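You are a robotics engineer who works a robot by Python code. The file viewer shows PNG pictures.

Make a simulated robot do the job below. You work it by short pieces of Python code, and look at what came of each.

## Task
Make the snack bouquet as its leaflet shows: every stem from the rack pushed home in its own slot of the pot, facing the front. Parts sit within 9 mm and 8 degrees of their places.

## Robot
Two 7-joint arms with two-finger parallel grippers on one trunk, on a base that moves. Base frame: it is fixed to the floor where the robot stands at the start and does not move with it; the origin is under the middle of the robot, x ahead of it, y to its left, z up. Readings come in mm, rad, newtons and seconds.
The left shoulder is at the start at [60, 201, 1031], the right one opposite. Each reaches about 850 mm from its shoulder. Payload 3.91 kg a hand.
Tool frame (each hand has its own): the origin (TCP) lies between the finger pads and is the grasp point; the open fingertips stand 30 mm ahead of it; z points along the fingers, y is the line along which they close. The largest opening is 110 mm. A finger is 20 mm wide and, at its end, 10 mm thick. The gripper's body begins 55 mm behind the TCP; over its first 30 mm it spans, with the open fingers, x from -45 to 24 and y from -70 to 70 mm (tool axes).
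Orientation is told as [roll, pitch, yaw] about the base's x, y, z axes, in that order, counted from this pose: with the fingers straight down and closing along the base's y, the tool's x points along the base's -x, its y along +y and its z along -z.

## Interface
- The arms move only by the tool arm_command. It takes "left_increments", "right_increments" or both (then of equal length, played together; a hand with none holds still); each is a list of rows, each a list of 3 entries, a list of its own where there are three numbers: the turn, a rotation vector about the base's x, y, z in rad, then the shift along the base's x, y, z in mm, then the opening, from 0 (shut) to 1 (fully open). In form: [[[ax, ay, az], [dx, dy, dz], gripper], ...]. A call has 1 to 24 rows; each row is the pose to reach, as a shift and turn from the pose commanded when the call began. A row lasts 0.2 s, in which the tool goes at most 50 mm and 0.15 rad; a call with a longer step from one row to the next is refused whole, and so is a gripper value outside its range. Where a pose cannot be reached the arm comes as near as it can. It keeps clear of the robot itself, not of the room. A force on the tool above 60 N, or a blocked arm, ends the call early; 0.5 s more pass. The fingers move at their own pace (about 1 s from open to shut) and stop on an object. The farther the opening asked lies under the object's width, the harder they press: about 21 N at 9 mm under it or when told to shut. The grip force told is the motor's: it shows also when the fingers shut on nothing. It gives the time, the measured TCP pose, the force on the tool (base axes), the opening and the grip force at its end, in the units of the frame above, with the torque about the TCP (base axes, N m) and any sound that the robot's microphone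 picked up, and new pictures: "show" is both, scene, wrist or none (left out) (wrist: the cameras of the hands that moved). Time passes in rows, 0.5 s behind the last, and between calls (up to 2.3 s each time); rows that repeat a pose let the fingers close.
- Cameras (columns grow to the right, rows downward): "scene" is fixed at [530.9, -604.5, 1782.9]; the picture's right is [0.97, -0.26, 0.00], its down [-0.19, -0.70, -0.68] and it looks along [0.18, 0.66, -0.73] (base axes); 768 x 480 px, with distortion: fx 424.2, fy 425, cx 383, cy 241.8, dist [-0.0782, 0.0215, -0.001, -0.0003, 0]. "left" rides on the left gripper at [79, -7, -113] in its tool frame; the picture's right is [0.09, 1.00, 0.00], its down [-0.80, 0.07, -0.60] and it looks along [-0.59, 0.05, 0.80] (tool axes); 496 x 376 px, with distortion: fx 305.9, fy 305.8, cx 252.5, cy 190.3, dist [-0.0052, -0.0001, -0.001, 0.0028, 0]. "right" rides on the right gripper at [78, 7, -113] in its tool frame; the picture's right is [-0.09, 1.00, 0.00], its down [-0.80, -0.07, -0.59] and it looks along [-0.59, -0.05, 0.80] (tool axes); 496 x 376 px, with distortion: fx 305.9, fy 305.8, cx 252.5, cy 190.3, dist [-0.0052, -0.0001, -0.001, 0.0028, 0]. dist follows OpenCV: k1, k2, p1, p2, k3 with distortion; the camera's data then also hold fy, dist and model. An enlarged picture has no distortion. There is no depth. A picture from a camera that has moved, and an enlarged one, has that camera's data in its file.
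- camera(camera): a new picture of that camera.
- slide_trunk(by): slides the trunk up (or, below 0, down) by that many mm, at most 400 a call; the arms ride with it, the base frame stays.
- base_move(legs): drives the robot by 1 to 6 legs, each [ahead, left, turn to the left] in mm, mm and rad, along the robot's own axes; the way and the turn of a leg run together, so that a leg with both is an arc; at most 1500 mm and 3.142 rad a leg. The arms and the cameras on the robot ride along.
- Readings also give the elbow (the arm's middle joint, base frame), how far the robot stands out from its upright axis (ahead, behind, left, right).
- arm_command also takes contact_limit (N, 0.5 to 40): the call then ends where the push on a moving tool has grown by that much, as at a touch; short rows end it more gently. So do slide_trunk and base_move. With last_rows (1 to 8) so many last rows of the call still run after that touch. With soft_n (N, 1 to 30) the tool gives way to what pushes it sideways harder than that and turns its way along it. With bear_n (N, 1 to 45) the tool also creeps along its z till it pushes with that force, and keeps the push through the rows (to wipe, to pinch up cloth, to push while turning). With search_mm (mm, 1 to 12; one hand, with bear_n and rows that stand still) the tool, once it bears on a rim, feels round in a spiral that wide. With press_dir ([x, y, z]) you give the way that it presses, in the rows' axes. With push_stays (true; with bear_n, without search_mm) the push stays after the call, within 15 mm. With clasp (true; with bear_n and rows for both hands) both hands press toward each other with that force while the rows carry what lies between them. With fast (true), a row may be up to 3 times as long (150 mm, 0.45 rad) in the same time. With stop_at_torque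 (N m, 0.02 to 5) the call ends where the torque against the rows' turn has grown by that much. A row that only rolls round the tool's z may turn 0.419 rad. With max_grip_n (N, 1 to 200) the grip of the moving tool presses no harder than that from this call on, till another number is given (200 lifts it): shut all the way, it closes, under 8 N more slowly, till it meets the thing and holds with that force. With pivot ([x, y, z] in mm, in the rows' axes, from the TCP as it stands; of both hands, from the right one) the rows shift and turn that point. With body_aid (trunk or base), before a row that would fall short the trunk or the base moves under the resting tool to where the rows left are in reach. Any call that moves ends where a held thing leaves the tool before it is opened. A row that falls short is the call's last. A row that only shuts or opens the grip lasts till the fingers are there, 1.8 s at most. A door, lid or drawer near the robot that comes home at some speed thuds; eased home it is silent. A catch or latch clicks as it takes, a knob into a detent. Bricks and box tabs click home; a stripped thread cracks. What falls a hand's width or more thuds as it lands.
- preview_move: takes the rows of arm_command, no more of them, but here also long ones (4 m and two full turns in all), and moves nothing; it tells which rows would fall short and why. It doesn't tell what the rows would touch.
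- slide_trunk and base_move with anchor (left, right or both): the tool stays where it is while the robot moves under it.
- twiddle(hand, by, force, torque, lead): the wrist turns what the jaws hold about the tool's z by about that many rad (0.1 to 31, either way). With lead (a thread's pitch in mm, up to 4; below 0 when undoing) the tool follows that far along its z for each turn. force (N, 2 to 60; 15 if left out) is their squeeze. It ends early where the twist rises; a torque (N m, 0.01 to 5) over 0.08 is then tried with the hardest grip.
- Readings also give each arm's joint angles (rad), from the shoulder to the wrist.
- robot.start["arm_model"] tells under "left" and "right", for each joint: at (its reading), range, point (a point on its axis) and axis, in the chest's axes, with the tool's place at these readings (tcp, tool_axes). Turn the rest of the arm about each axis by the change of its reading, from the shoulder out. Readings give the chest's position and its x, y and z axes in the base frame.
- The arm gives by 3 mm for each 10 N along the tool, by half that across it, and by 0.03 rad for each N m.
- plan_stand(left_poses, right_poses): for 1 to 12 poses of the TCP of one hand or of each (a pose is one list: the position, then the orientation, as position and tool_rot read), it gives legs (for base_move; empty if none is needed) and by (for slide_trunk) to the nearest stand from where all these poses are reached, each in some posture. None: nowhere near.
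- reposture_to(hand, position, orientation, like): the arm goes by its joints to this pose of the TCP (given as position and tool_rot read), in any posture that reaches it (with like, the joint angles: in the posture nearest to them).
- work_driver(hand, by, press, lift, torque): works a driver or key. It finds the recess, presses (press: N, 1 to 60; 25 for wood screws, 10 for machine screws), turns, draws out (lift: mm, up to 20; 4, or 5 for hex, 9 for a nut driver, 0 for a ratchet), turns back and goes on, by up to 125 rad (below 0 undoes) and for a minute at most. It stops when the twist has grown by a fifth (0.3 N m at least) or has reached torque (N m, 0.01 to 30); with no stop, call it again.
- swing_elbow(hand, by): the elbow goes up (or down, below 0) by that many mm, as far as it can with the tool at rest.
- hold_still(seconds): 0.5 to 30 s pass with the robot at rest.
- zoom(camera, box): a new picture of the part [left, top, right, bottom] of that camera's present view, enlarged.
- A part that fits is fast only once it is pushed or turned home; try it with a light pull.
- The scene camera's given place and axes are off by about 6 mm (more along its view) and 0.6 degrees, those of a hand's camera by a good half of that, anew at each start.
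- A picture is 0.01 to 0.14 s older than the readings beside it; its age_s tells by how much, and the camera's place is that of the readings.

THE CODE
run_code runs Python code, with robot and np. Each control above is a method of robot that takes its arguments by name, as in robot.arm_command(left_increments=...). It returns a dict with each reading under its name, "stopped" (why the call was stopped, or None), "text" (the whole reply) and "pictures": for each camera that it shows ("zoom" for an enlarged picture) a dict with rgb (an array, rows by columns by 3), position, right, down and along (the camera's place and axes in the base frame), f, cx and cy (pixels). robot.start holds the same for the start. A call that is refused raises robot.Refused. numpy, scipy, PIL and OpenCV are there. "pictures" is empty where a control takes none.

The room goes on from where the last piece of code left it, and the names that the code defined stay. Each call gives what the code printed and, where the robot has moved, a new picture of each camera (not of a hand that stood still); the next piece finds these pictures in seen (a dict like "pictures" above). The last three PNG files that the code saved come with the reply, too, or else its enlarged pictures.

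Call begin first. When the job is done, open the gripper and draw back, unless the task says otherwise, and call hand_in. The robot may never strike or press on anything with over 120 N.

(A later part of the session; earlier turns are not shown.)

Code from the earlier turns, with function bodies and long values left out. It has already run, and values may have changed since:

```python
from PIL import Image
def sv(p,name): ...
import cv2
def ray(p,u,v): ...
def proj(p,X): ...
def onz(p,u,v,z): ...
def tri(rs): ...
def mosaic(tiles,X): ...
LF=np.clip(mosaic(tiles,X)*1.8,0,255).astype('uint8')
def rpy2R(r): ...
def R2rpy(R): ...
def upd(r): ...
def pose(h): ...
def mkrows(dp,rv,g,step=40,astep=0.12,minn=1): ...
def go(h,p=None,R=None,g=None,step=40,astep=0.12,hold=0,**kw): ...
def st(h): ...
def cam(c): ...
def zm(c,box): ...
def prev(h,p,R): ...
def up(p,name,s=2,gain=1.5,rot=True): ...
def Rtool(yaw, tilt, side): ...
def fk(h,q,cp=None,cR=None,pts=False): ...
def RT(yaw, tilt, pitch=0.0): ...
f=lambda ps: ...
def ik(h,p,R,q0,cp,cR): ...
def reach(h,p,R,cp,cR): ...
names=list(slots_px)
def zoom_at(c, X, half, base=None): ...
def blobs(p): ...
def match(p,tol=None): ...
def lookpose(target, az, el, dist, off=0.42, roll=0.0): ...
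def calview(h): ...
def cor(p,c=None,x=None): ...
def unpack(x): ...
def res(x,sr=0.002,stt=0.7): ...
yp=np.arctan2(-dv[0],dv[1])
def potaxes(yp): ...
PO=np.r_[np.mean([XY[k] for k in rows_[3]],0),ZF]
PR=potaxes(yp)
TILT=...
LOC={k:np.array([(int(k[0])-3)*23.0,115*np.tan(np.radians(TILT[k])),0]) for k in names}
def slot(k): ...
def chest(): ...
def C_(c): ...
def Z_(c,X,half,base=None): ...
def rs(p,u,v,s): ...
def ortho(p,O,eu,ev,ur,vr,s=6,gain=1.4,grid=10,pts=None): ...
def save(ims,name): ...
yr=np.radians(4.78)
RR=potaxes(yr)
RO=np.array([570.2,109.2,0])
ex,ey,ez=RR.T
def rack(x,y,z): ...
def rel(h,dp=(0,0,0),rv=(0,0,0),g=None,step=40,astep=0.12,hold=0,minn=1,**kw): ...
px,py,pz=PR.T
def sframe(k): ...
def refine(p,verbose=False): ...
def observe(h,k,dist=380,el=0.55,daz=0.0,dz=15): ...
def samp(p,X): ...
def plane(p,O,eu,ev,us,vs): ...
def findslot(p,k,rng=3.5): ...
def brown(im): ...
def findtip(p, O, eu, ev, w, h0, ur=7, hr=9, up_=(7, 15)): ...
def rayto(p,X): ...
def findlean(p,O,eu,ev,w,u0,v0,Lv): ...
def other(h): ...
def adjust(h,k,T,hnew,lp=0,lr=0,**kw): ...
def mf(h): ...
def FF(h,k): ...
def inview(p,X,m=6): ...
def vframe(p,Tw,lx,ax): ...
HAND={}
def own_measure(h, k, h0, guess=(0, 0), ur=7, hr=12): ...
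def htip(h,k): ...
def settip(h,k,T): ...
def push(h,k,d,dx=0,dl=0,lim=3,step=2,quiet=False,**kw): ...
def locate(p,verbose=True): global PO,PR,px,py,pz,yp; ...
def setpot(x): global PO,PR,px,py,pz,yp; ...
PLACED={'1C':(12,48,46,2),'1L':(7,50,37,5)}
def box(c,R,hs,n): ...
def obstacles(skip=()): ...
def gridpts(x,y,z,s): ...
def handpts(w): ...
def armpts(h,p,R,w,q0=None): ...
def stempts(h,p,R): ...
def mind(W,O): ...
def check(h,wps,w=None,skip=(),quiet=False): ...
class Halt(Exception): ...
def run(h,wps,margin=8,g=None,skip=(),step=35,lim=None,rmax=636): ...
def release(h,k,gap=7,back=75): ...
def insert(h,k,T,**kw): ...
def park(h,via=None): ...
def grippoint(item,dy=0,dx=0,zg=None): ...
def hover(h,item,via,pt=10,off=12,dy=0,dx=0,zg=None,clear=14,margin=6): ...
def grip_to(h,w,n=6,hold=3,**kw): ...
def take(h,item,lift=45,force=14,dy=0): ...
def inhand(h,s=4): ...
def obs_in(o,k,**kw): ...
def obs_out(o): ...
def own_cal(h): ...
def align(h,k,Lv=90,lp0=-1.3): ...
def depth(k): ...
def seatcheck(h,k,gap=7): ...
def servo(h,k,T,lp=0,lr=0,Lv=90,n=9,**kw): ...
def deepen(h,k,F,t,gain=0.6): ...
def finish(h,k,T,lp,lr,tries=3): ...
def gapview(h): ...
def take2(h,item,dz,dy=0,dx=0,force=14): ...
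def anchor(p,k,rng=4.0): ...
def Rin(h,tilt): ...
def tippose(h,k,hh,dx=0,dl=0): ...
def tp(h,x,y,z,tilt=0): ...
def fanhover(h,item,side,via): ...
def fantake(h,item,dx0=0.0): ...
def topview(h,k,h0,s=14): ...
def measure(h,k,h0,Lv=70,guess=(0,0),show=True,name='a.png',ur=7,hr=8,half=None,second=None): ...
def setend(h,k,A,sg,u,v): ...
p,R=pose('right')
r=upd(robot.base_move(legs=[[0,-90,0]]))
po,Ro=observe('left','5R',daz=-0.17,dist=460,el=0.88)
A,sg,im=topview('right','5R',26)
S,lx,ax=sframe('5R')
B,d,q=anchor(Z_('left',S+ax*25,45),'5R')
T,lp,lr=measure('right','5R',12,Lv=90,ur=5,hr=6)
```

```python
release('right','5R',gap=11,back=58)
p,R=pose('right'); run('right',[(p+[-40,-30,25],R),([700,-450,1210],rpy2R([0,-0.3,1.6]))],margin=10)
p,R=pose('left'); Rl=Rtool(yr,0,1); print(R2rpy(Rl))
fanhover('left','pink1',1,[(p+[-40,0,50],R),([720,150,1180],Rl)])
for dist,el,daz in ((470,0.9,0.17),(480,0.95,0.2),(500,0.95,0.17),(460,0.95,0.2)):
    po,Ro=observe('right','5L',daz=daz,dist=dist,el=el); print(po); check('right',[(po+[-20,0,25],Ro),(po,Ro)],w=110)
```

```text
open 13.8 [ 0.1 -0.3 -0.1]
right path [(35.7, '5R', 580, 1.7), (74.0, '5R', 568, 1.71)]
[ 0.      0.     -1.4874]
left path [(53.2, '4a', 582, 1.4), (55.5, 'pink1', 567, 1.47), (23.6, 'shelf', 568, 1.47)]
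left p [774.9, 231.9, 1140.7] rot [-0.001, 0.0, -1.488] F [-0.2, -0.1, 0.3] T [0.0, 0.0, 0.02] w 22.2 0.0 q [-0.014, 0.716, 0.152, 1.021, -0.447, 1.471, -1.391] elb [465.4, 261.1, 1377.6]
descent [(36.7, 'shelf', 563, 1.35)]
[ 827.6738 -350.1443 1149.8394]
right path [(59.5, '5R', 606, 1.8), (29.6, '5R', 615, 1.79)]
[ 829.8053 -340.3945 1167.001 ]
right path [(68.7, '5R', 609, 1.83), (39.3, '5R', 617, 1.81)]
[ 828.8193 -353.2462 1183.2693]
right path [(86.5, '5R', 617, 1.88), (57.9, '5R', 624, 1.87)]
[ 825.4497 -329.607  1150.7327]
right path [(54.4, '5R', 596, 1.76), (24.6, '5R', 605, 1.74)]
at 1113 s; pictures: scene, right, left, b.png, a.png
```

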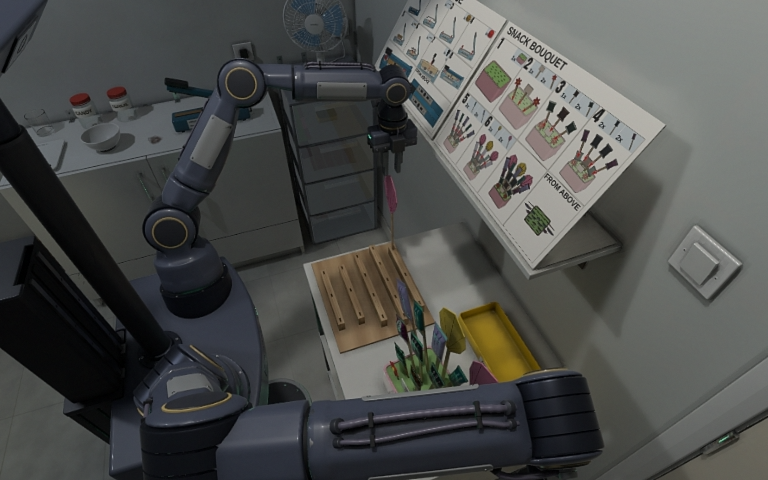

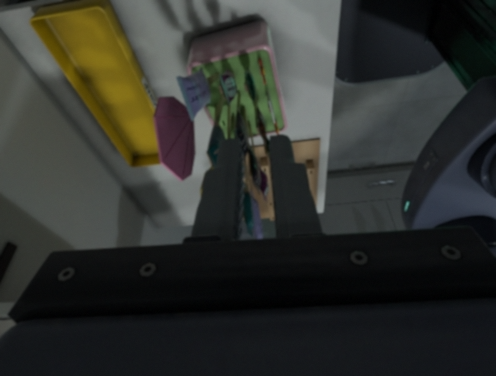

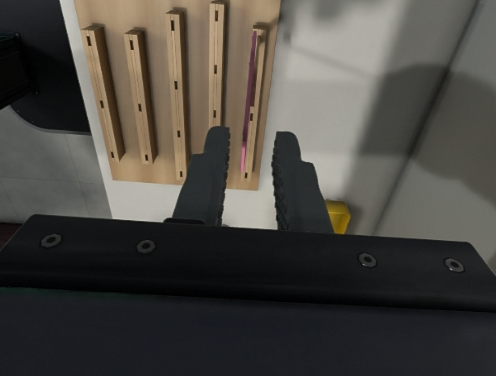

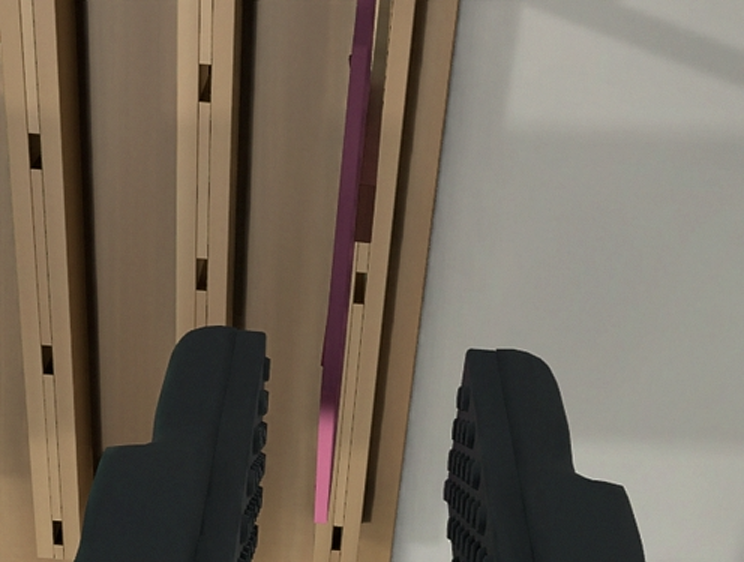

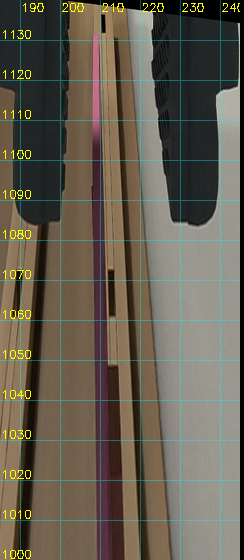

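```python
fantake('left','pink1')
p,R=pose('left')
run('left',[(p+[0,-100,45],R),tp('left',64,150,40,8),tp('left',56,55,33,19),tippose('left','5L',26)],margin=8); st('left'); seatcheck('left','5L',11)
po,Ro=observe('right','5L',daz=0.19,dist=482,el=0.94)
run('right',[(po+[-20,0,25],Ro),(po,Ro)],g=1.0,margin=20)
A,sg,im=topview('left','5L',26); S,lx,ax=sframe('5L')
B,d,q=anchor(Z_('right',S+ax*25,45),'5L'); print(d,q,htip('left','5L'))
save([im,ortho(B,S,px,ax,(-20,20),(-10,70),s=6,grid=5,gain=1.8)],'a.png')
```

```text
e [ 6.0071 -0.2375 -1.4   ]
w 1.3 21.0 F [ 0.0855 -0.0573  0.11  ] T [0.01, -0.05, 0.03] [ 220.1671  105.6208 1094.    ]
lifted w 1.3 [0.6, 0.2, 0.8]
left path [(21.9, 'rack', 586, 1.6), (41.0, '4a', 585, 1.52), (25.4, '5C', 576, 1.29), (17.2, '5C', 554, 1.25)]
left p [741.9, -73.2, 1170.6] rot [-0.003, -0.334, -1.39] F [1.0, -0.3, 0.0] T [0.04, 0.01, -0.01] w 1.3 20.8 q [-0.391, 0.794, 0.283, 1.107, -0.243, 1.253, -0.82] elb [469.8, 173.0, 1387.4]
clearance when seated and open [(12.8, '4a'), (13.8, '4b'), (38.2, '4a stick')]
right path [(70.1, '5R', 610, 1.84), (40.8, '5R', 618, 1.82)]
own anchor [0.7 0.6] 1/1*
[-2.1415 -0.358 ] 1/1* [-1.4633 -0.9676 27.5592]
at 1130 s; pictures: scene, right, left, a.png
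```

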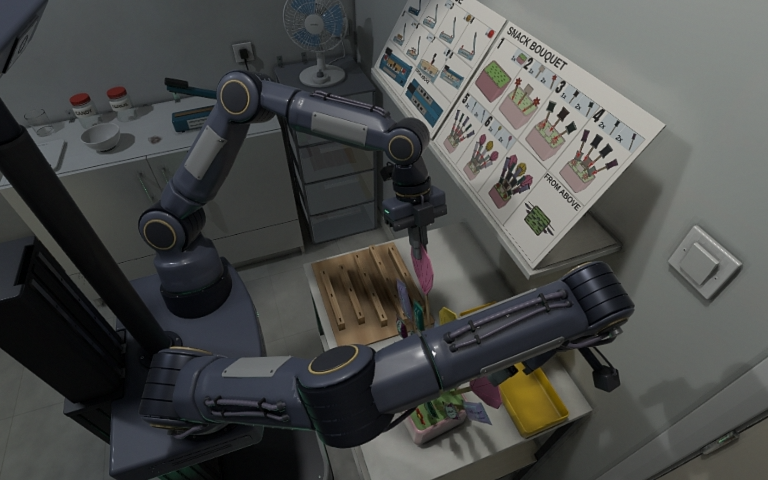

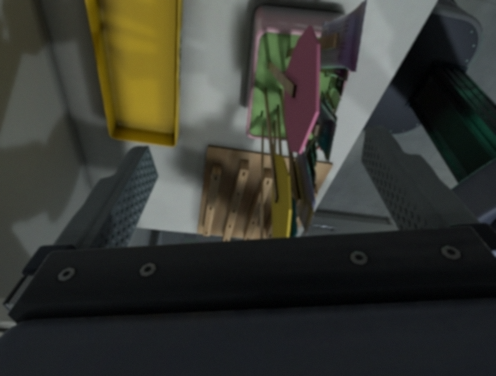

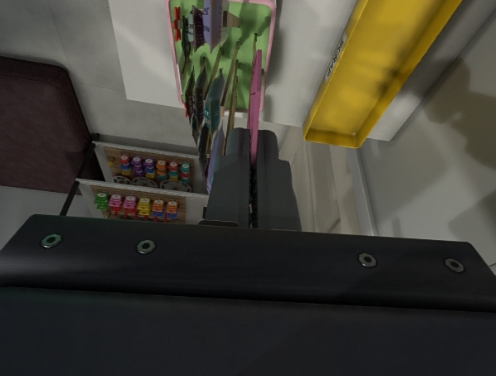

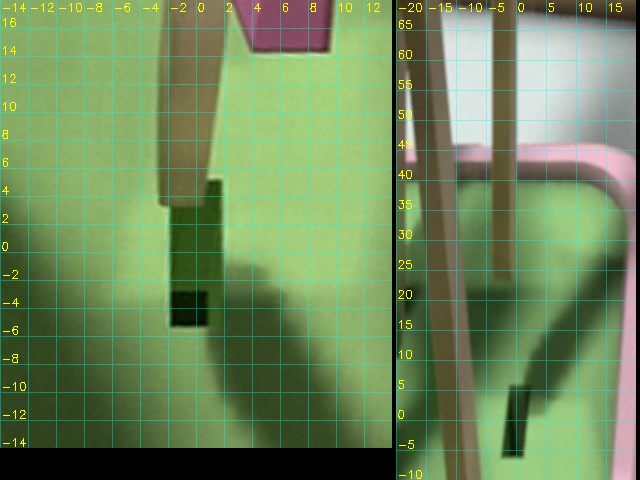

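```python
setend('left','5L',A,sg,-1.1,3.4)
T,lp,lr=measure('left','5L',26,Lv=90,guess=(-2,0),ur=4,hr=6)
adjust('left','5L',T,12,lp)
T,lp,lr=measure('left','5L',12,Lv=90,ur=5,hr=6)
finish('left','5L',T,lp,0)
```

```text
5L tip [-1.77 -2.53 26.9 ] kin [-1.5 -1.  27.6] lean 0.0 q (0.96, 0.67) 0.77 anch own [0.7 0.6] 1/1* side [-2.  -0.3] 1/1*
5L tip [ 0.69  0.94 11.83] kin [ 1.4  1.4 12.4] lean 0.2 q (0.95, 0.59) 0.76 anch own [0. 0.] none side [-2.1 -0.3] 1/1*
5L tip [-0.98 -1.21 10.07] kin [3.  0.5 7.3] lean -0.0 q (0.89, 0.55) 0.77 anch own [0. 0.] none side [0. 0.] none
5L tip [1.93 0.65 3.77] kin [1.9 3.2 3.4] lean -0.3 q (0.99, 0.56) 0.79 anch own [0. 0.] none side [-2.8  2. ] 1/1*
5L tip [ 0.16 -1.5   4.88] kin [0.3 1.3 4.2] lean -0.2 q (1.02, 0.59) 0.77 anch own [0. 0.] none side [-2.8  2. ] kept
5L tip [0.52 0.2  3.49] kin [1.1 2.3 3.7] lean -0.0 q (0.84, 0.66) 0.79 anch own [0. 0.] none side [-2.8  2. ] kept
5L tip [0.73 0.66 4.31] kin [1.4 3.1 4.3] lean -0.2 q (0.92, 0.62) 0.79 anch own [0. 0.] none side [-2.8  2. ] kept
5L tip [0.07 0.31 4.99] kin [-0.5  3.   3.6] lean -0.1 q (0.92, 0.47) 0.78 anch own [0. 0.] none side [-2.8  2. ] kept
  tip [ 2.5 -1.1 -2.3] F [ 0.5  0.2 -0.1] T [-0.04  0.01  0.  ] w 1.3  
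-12:(0.0 0.6 0.1) -21:(0.0 -0.2 -0.1) -31:(0.0 -0.1 0.2) -39:(-0.5 -0.0 -0.0) -47:(0.1 -0.1 0.1) -49:(-0.2 -1.4 3.3) -48:(-0.3 0.1 8.5)
seated [  2.3   0.5 -47.6] expected 49.1 [-0.3  0.1  8.5] w 1.3
at 1150 s; pictures: scene, left, a.png
```

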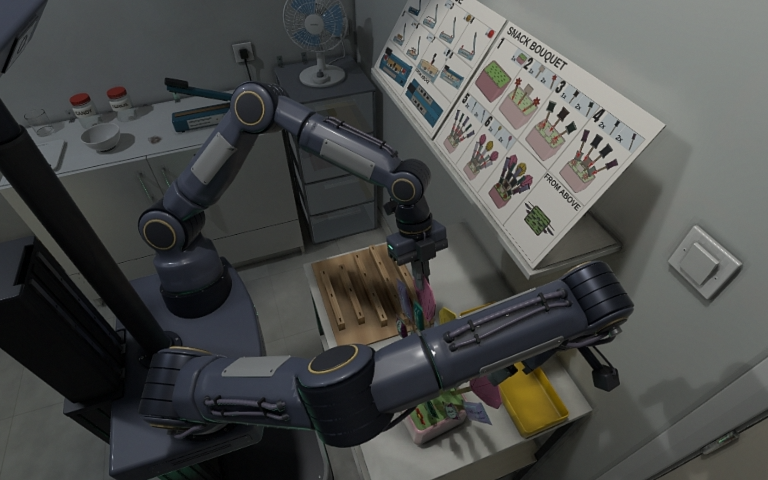

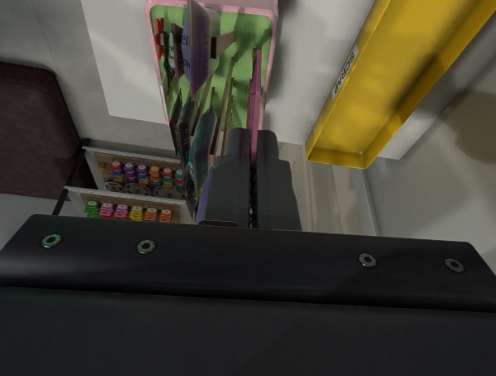

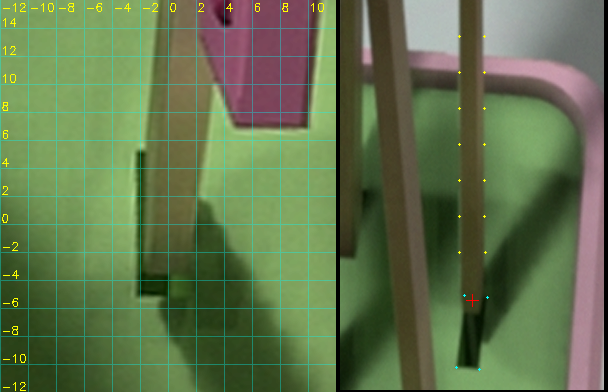

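```python
release('left','5L',gap=11,back=58)
p,R=pose('right'); run('right',[(p+[-30,-30,25],R),([680,-500,1200],rpy2R([0,-0.3,1.2])),([520,-560,1150],rpy2R([0,-0.1,0.2]))],margin=20)
p,R=pose('left'); run('left',[(p+[-50,20,30],R),([580,20,1200],rpy2R([0,-0.2,-0.5]))],margin=15)
pv,Rv=lookpose(PO+[0,0,120],yp-0.12,0.5,400,off=0.40); print(pv,R2rpy(Rv))
run('left',[([500,-100,1150],Rv),(pv,Rv)],g=1.0,margin=25); st('left')
FV=C_('left'); up(FV,'a.png',2.5,1.5)
im=np.clip(np.asarray(FV['rgb'])*1.5,0,255).astype('uint8'); Image.fromarray(cv2.resize(im[::-1,::-1][130:],None,fx=3,fy=3,interpolation=cv2.INTER_CUBIC)).save('a.png')
```

```text
open 14.0 [ 0.1 -0.4 -0. ]
right path [(57.2, '5R', 615, 1.85), (78.8, '5R', 603, 1.57), (167.7, '5R', 539, 1.18)]
left path [(29.3, '5L', 534, 1.18), (72.1, '5L', 498, 1.18)]
[ 507.1304 -240.2559 1129.7133] [ 0.     -0.6708  0.0637]
left path [(71.3, 'other arm', 402, 1.03), (-31.9, 'other arm', 453, 1.13)]
Traceback (most recent call last):
  File "code91", line 5, in <module>
    run('left',[([500,-100,1150],Rv),(pv,Rv)],g=1.0,margin=25); st('left')
    ~~~^^^^^^^^^^^^^^^^^^^^^^^^^^^^^^^^^^^^^^^^^^^^^^^^^^^^^^^
  File "code44", line 64, in run
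    if min(r[0] for r in res_)<margin or max(r[2] for r in res_)>rmax: raise Halt('path refused')
                                                                       ^^^^^^^^^^^^^^^^^^^^^^^^^^
Halt: path refused
at 1166 s; pictures: scene, right, left
```

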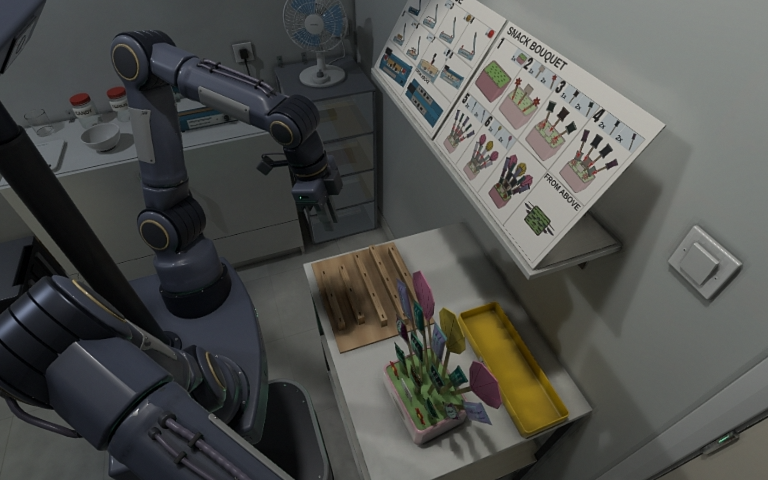

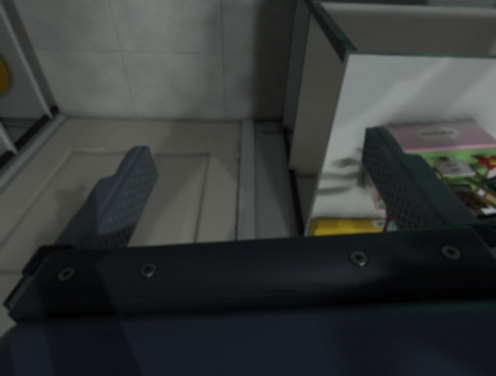

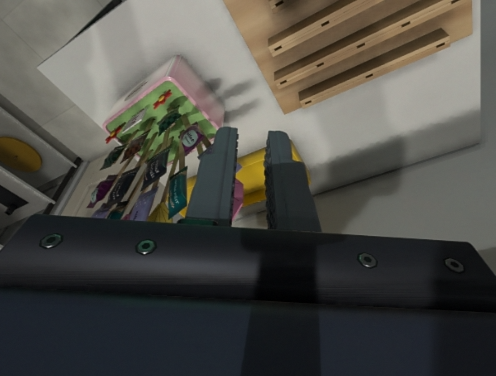

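```python
r=upd(robot.base_move(legs=[[-150,0,0]])); print(r['stopped'],r['robot x, y, heading'])
pv,Rv=lookpose(PO+[0,0,115],yp-0.28,0.45,430,off=0.42); print(pv,R2rpy(Rv))
run('left',[(pv+[0,40,30],Rv),(pv,Rv)],g=1.0,margin=25); st('left')
FV=Z_('left',PO+[0,0,110],185)
im=np.clip(np.asarray(FV['rgb'])*1.5,0,255).astype('uint8'); im=cv2.resize(im,None,fx=3,fy=3,interpolation=cv2.INTER_CUBIC)
Image.fromarray(im[::-1,::-1].copy()).save('a.png')
print({k:np.round(v,1) for k,v in PLACED.items()})
```

```text
None [68.3, -62.9, 0.088]
[ 472.8248 -201.9052 1123.9592] [-0.     -0.7008 -0.0963]
left path [(120.8, 'other arm', 413, 0.79), (94.5, 'other arm', 432, 0.77)]
left p [473.4, -201.8, 1126.6] rot [0.006, -0.701, -0.1] F [0.2, 0.3, -0.4] T [0.0, 0.02, -0.03] w 109.9 0.0 q [-1.145, 0.733, -0.08, 1.693, -0.976, 0.792, 1.513] elb [210.3, 47.9, 1442.5]
{'1C': array([12, 48, 46,  2]), '1L': array([ 7, 50, 37,  5]), '1R': array([ 7, 50, 37,  5]), '2C': array([43., 98., 50., 11.]), '2R': array([38.7, 89.7, 47. , 11. ]), '2L': array([37.3, 88.3, 47. , 11. ]), '3b': array([ 88.6, 160.6,  50. ,  12. ]), '3a': array([ 78.8, 145.8,  36. ,  14. ]), '3c': array([ 89.7, 161.7,  50. ,  12. ]), '3d': array([ 78.6, 145.6,  36. ,  14. ]), '4d': array([134.1, 223.1,  33. ,  13. ]), '4e': array([123.2, 224.2,  42. ,  13. ]), '4c': array([135.5, 236.5,  42. ,  13. ]), '4b': array([131., 220.,  33.,  13.]), '4a': array([120.9, 221.9,  42. ,  13. ]), '5C': array([136.5, 266.5,  92. ,   2. ]), '5R': array([130.2, 260.2,  92. ,   2. ]), '5L': array([132.7, 262.7,  92. ,   2. ])}
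at 1170 s; pictures: scene, right, left, a.png
```

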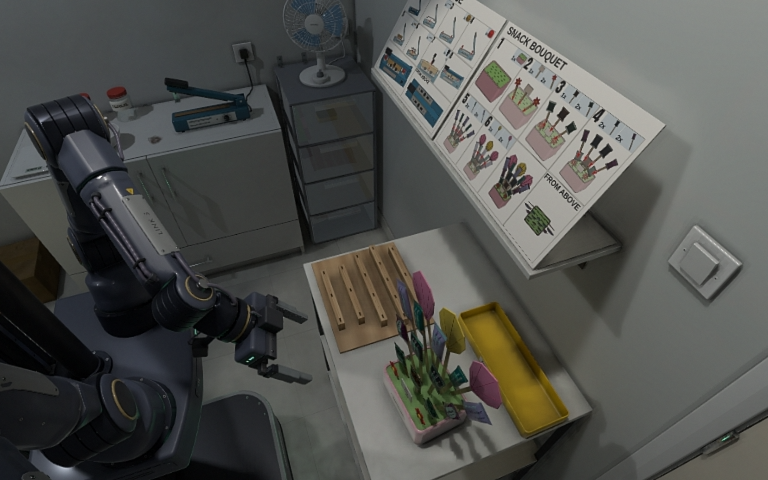

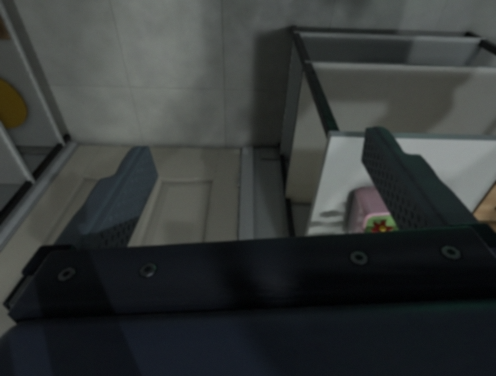

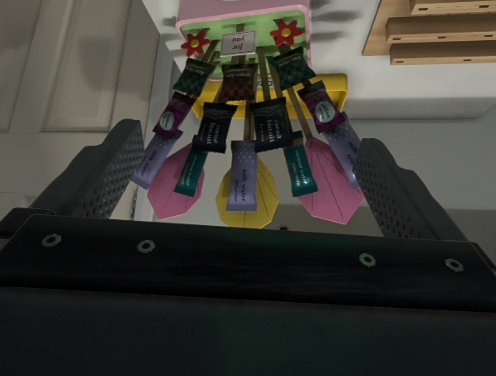

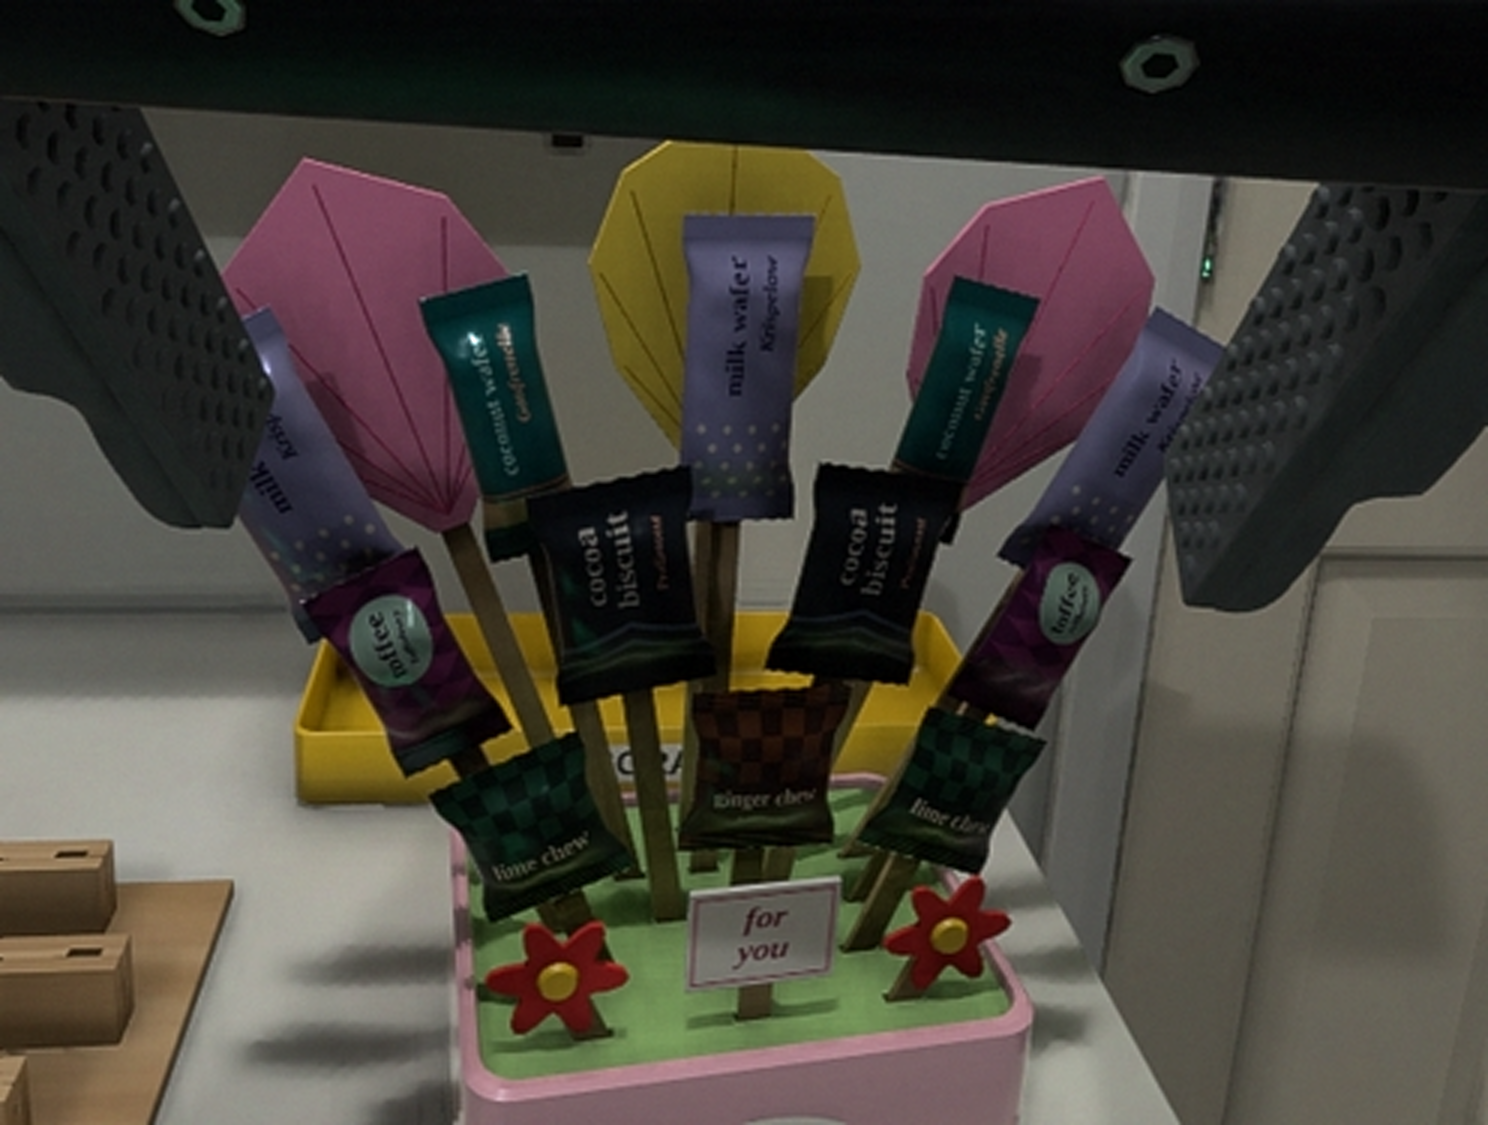

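```python
def corners(k,lean=0.0):
    z0,z1,w,t=PLACED[k]; a=np.radians(TILT[k]); ax_=np.array([0,np.sin(a),np.cos(a)]); l_=np.array([0,np.cos(a),-np.sin(a)])
    return np.array([LOC[k]+ax_*z+l_*s*w/2-np.array([1.5+t/2+lean*z,0,0]) for z,s in ((z0,1),(z1,1),(z1,-1),(z0,-1))])
lf=cv2.resize(LF[760:1380,1010:1490],None,fx=2,fy=2,interpolation=cv2.INTER_CUBIC).copy()
for k in names:
    c=corners(k); uv=np.array([451,879])+np.outer(c[:,0]+47.5,[0.556,-1.05])+np.outer(c[:,1],[-2.49,-0.236])+np.outer(c[:,2],[0,-2.31])
    cv2.polylines(lf,[np.round(uv).astype('int32')],True,(0,255,255),1)
Image.fromarray(lf[150:930]).save('a.png')
im=cv2.resize(np.clip(np.asarray(FV['rgb'])*1.6,0,255).astype('uint8'),None,fx=2.5,fy=2.5,interpolation=cv2.INTER_CUBIC)
for k in names:
    uv=(proj(FV,PO+corners(k,0.018)@PR.T)+.5)*2.5-.5; cv2.polylines(im,[np.round(uv).astype('int32')],True,(0,255,255),1)
Image.fromarray(im[::-1,::-1].copy()).save('b.png')
z=Z_('left',PO+PR@[-48,0,25],60)
save([ortho(z,PO+px*(-50.5),-py,pz,(-85,85),(-10,60),s=6,grid=10,gain=1.7)],'c.png')
```

```text
at 1170 s; pictures: a.png, b.png, c.png
```

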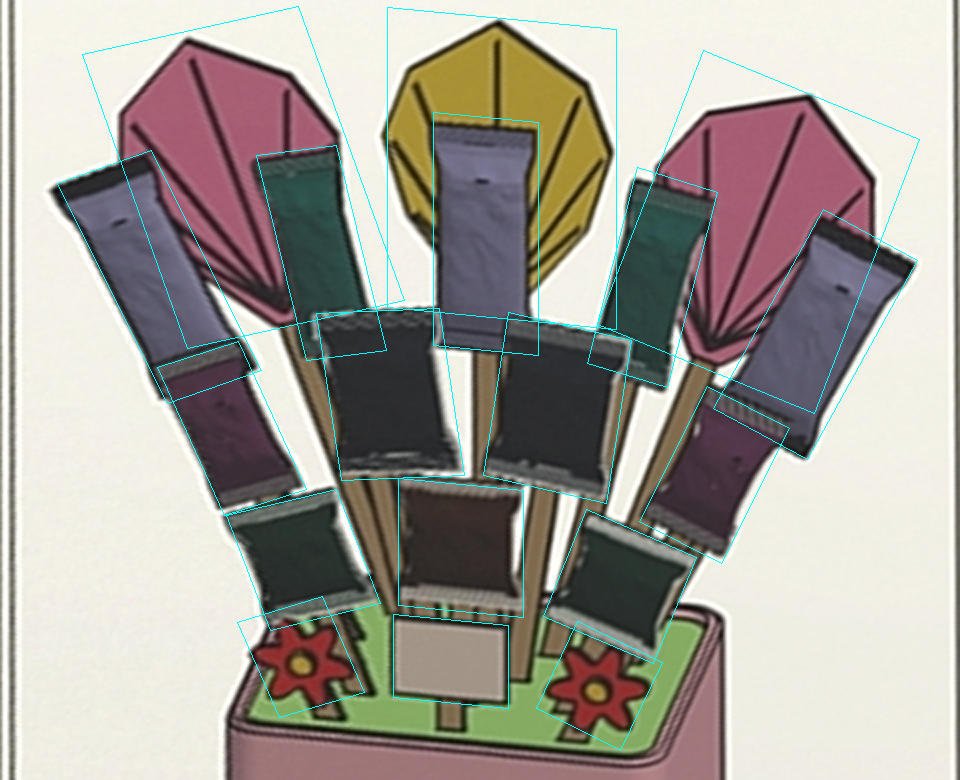

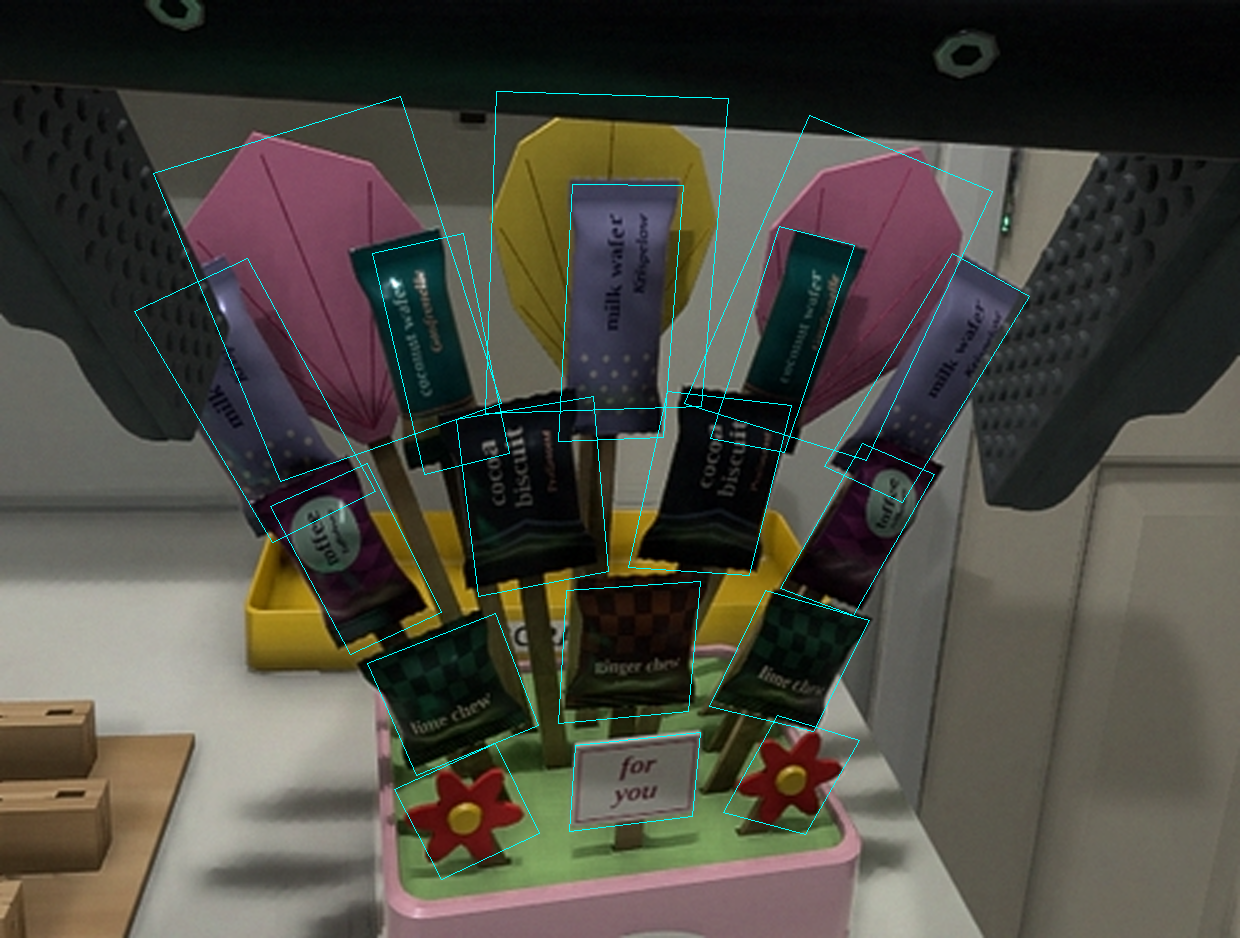

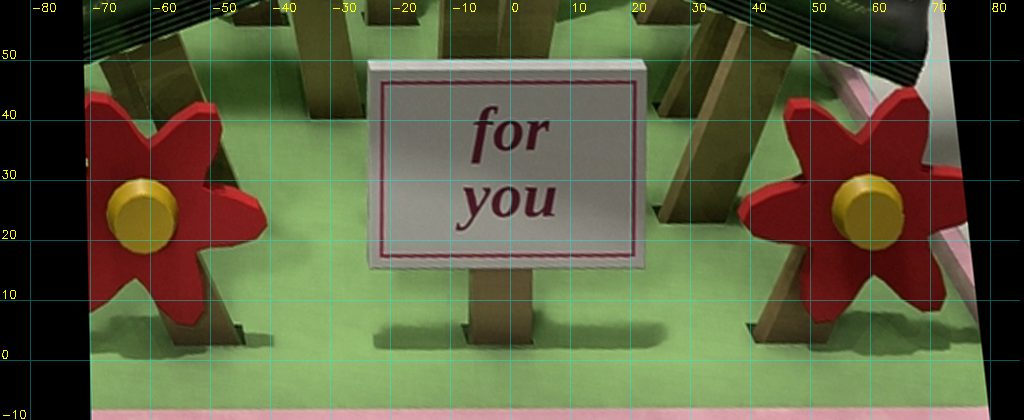

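```python
run('left',[([420,120,1200],rpy2R([0,-0.1,0.05]))],g=1.0,margin=25)
r=upd(robot.hold_still(seconds=2)); print(r['left_width'],r['right_width'],r['left_position'],r['right_position'])
up(zm('scene',[290,230,590,460]),'a.png',1.5,1.6)
```

```text
left path [(104.3, 'other arm', 426, 1.3)]
109.9 110.1 [419.6, 118.0, 1198.4] [376.4, -574.4, 1152.0]
at 1175 s; pictures: scene, left, a.png
```

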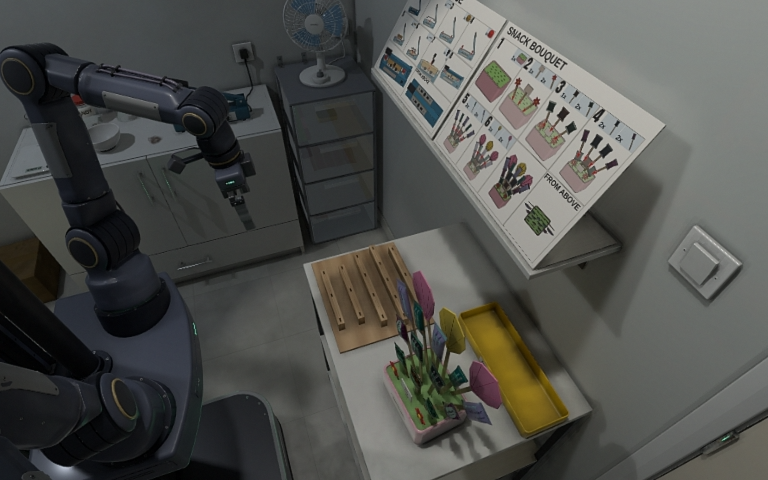

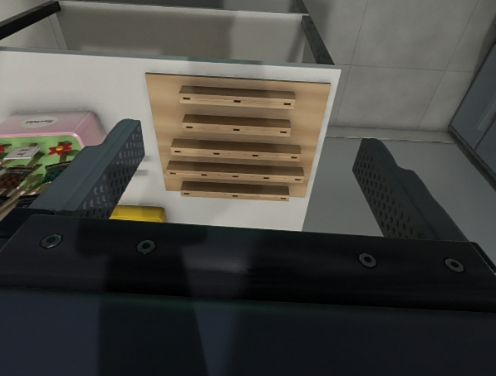

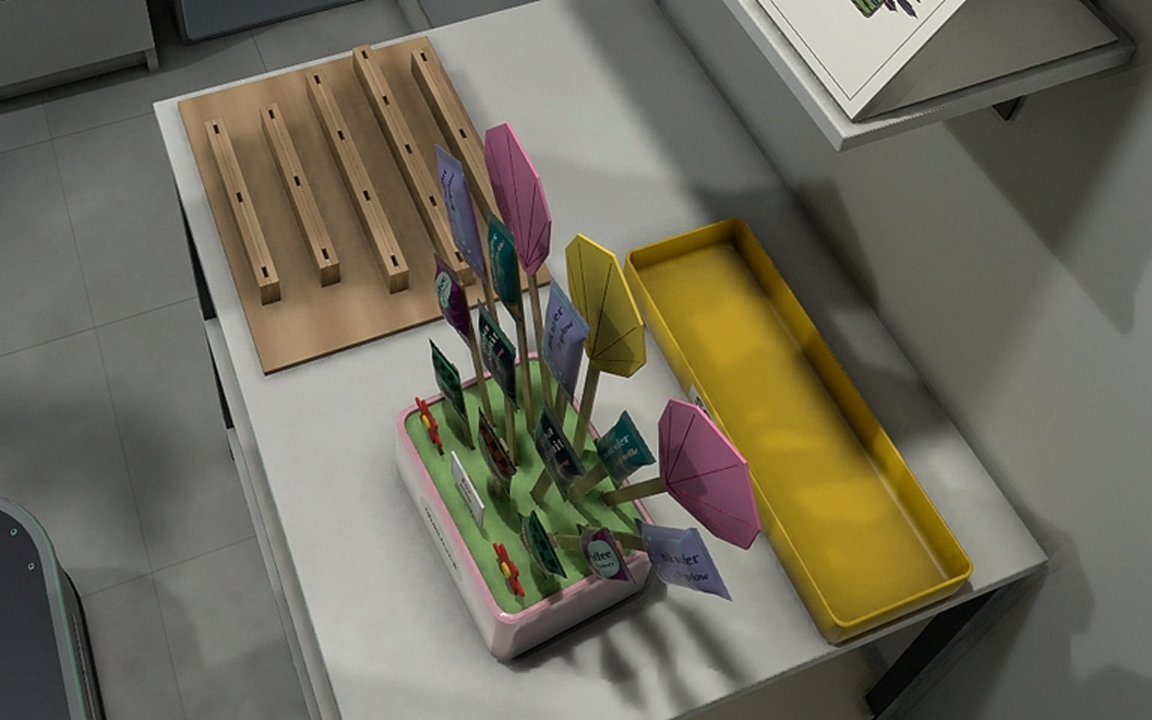

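Request:
hand_in()

```text
Handed in.
```

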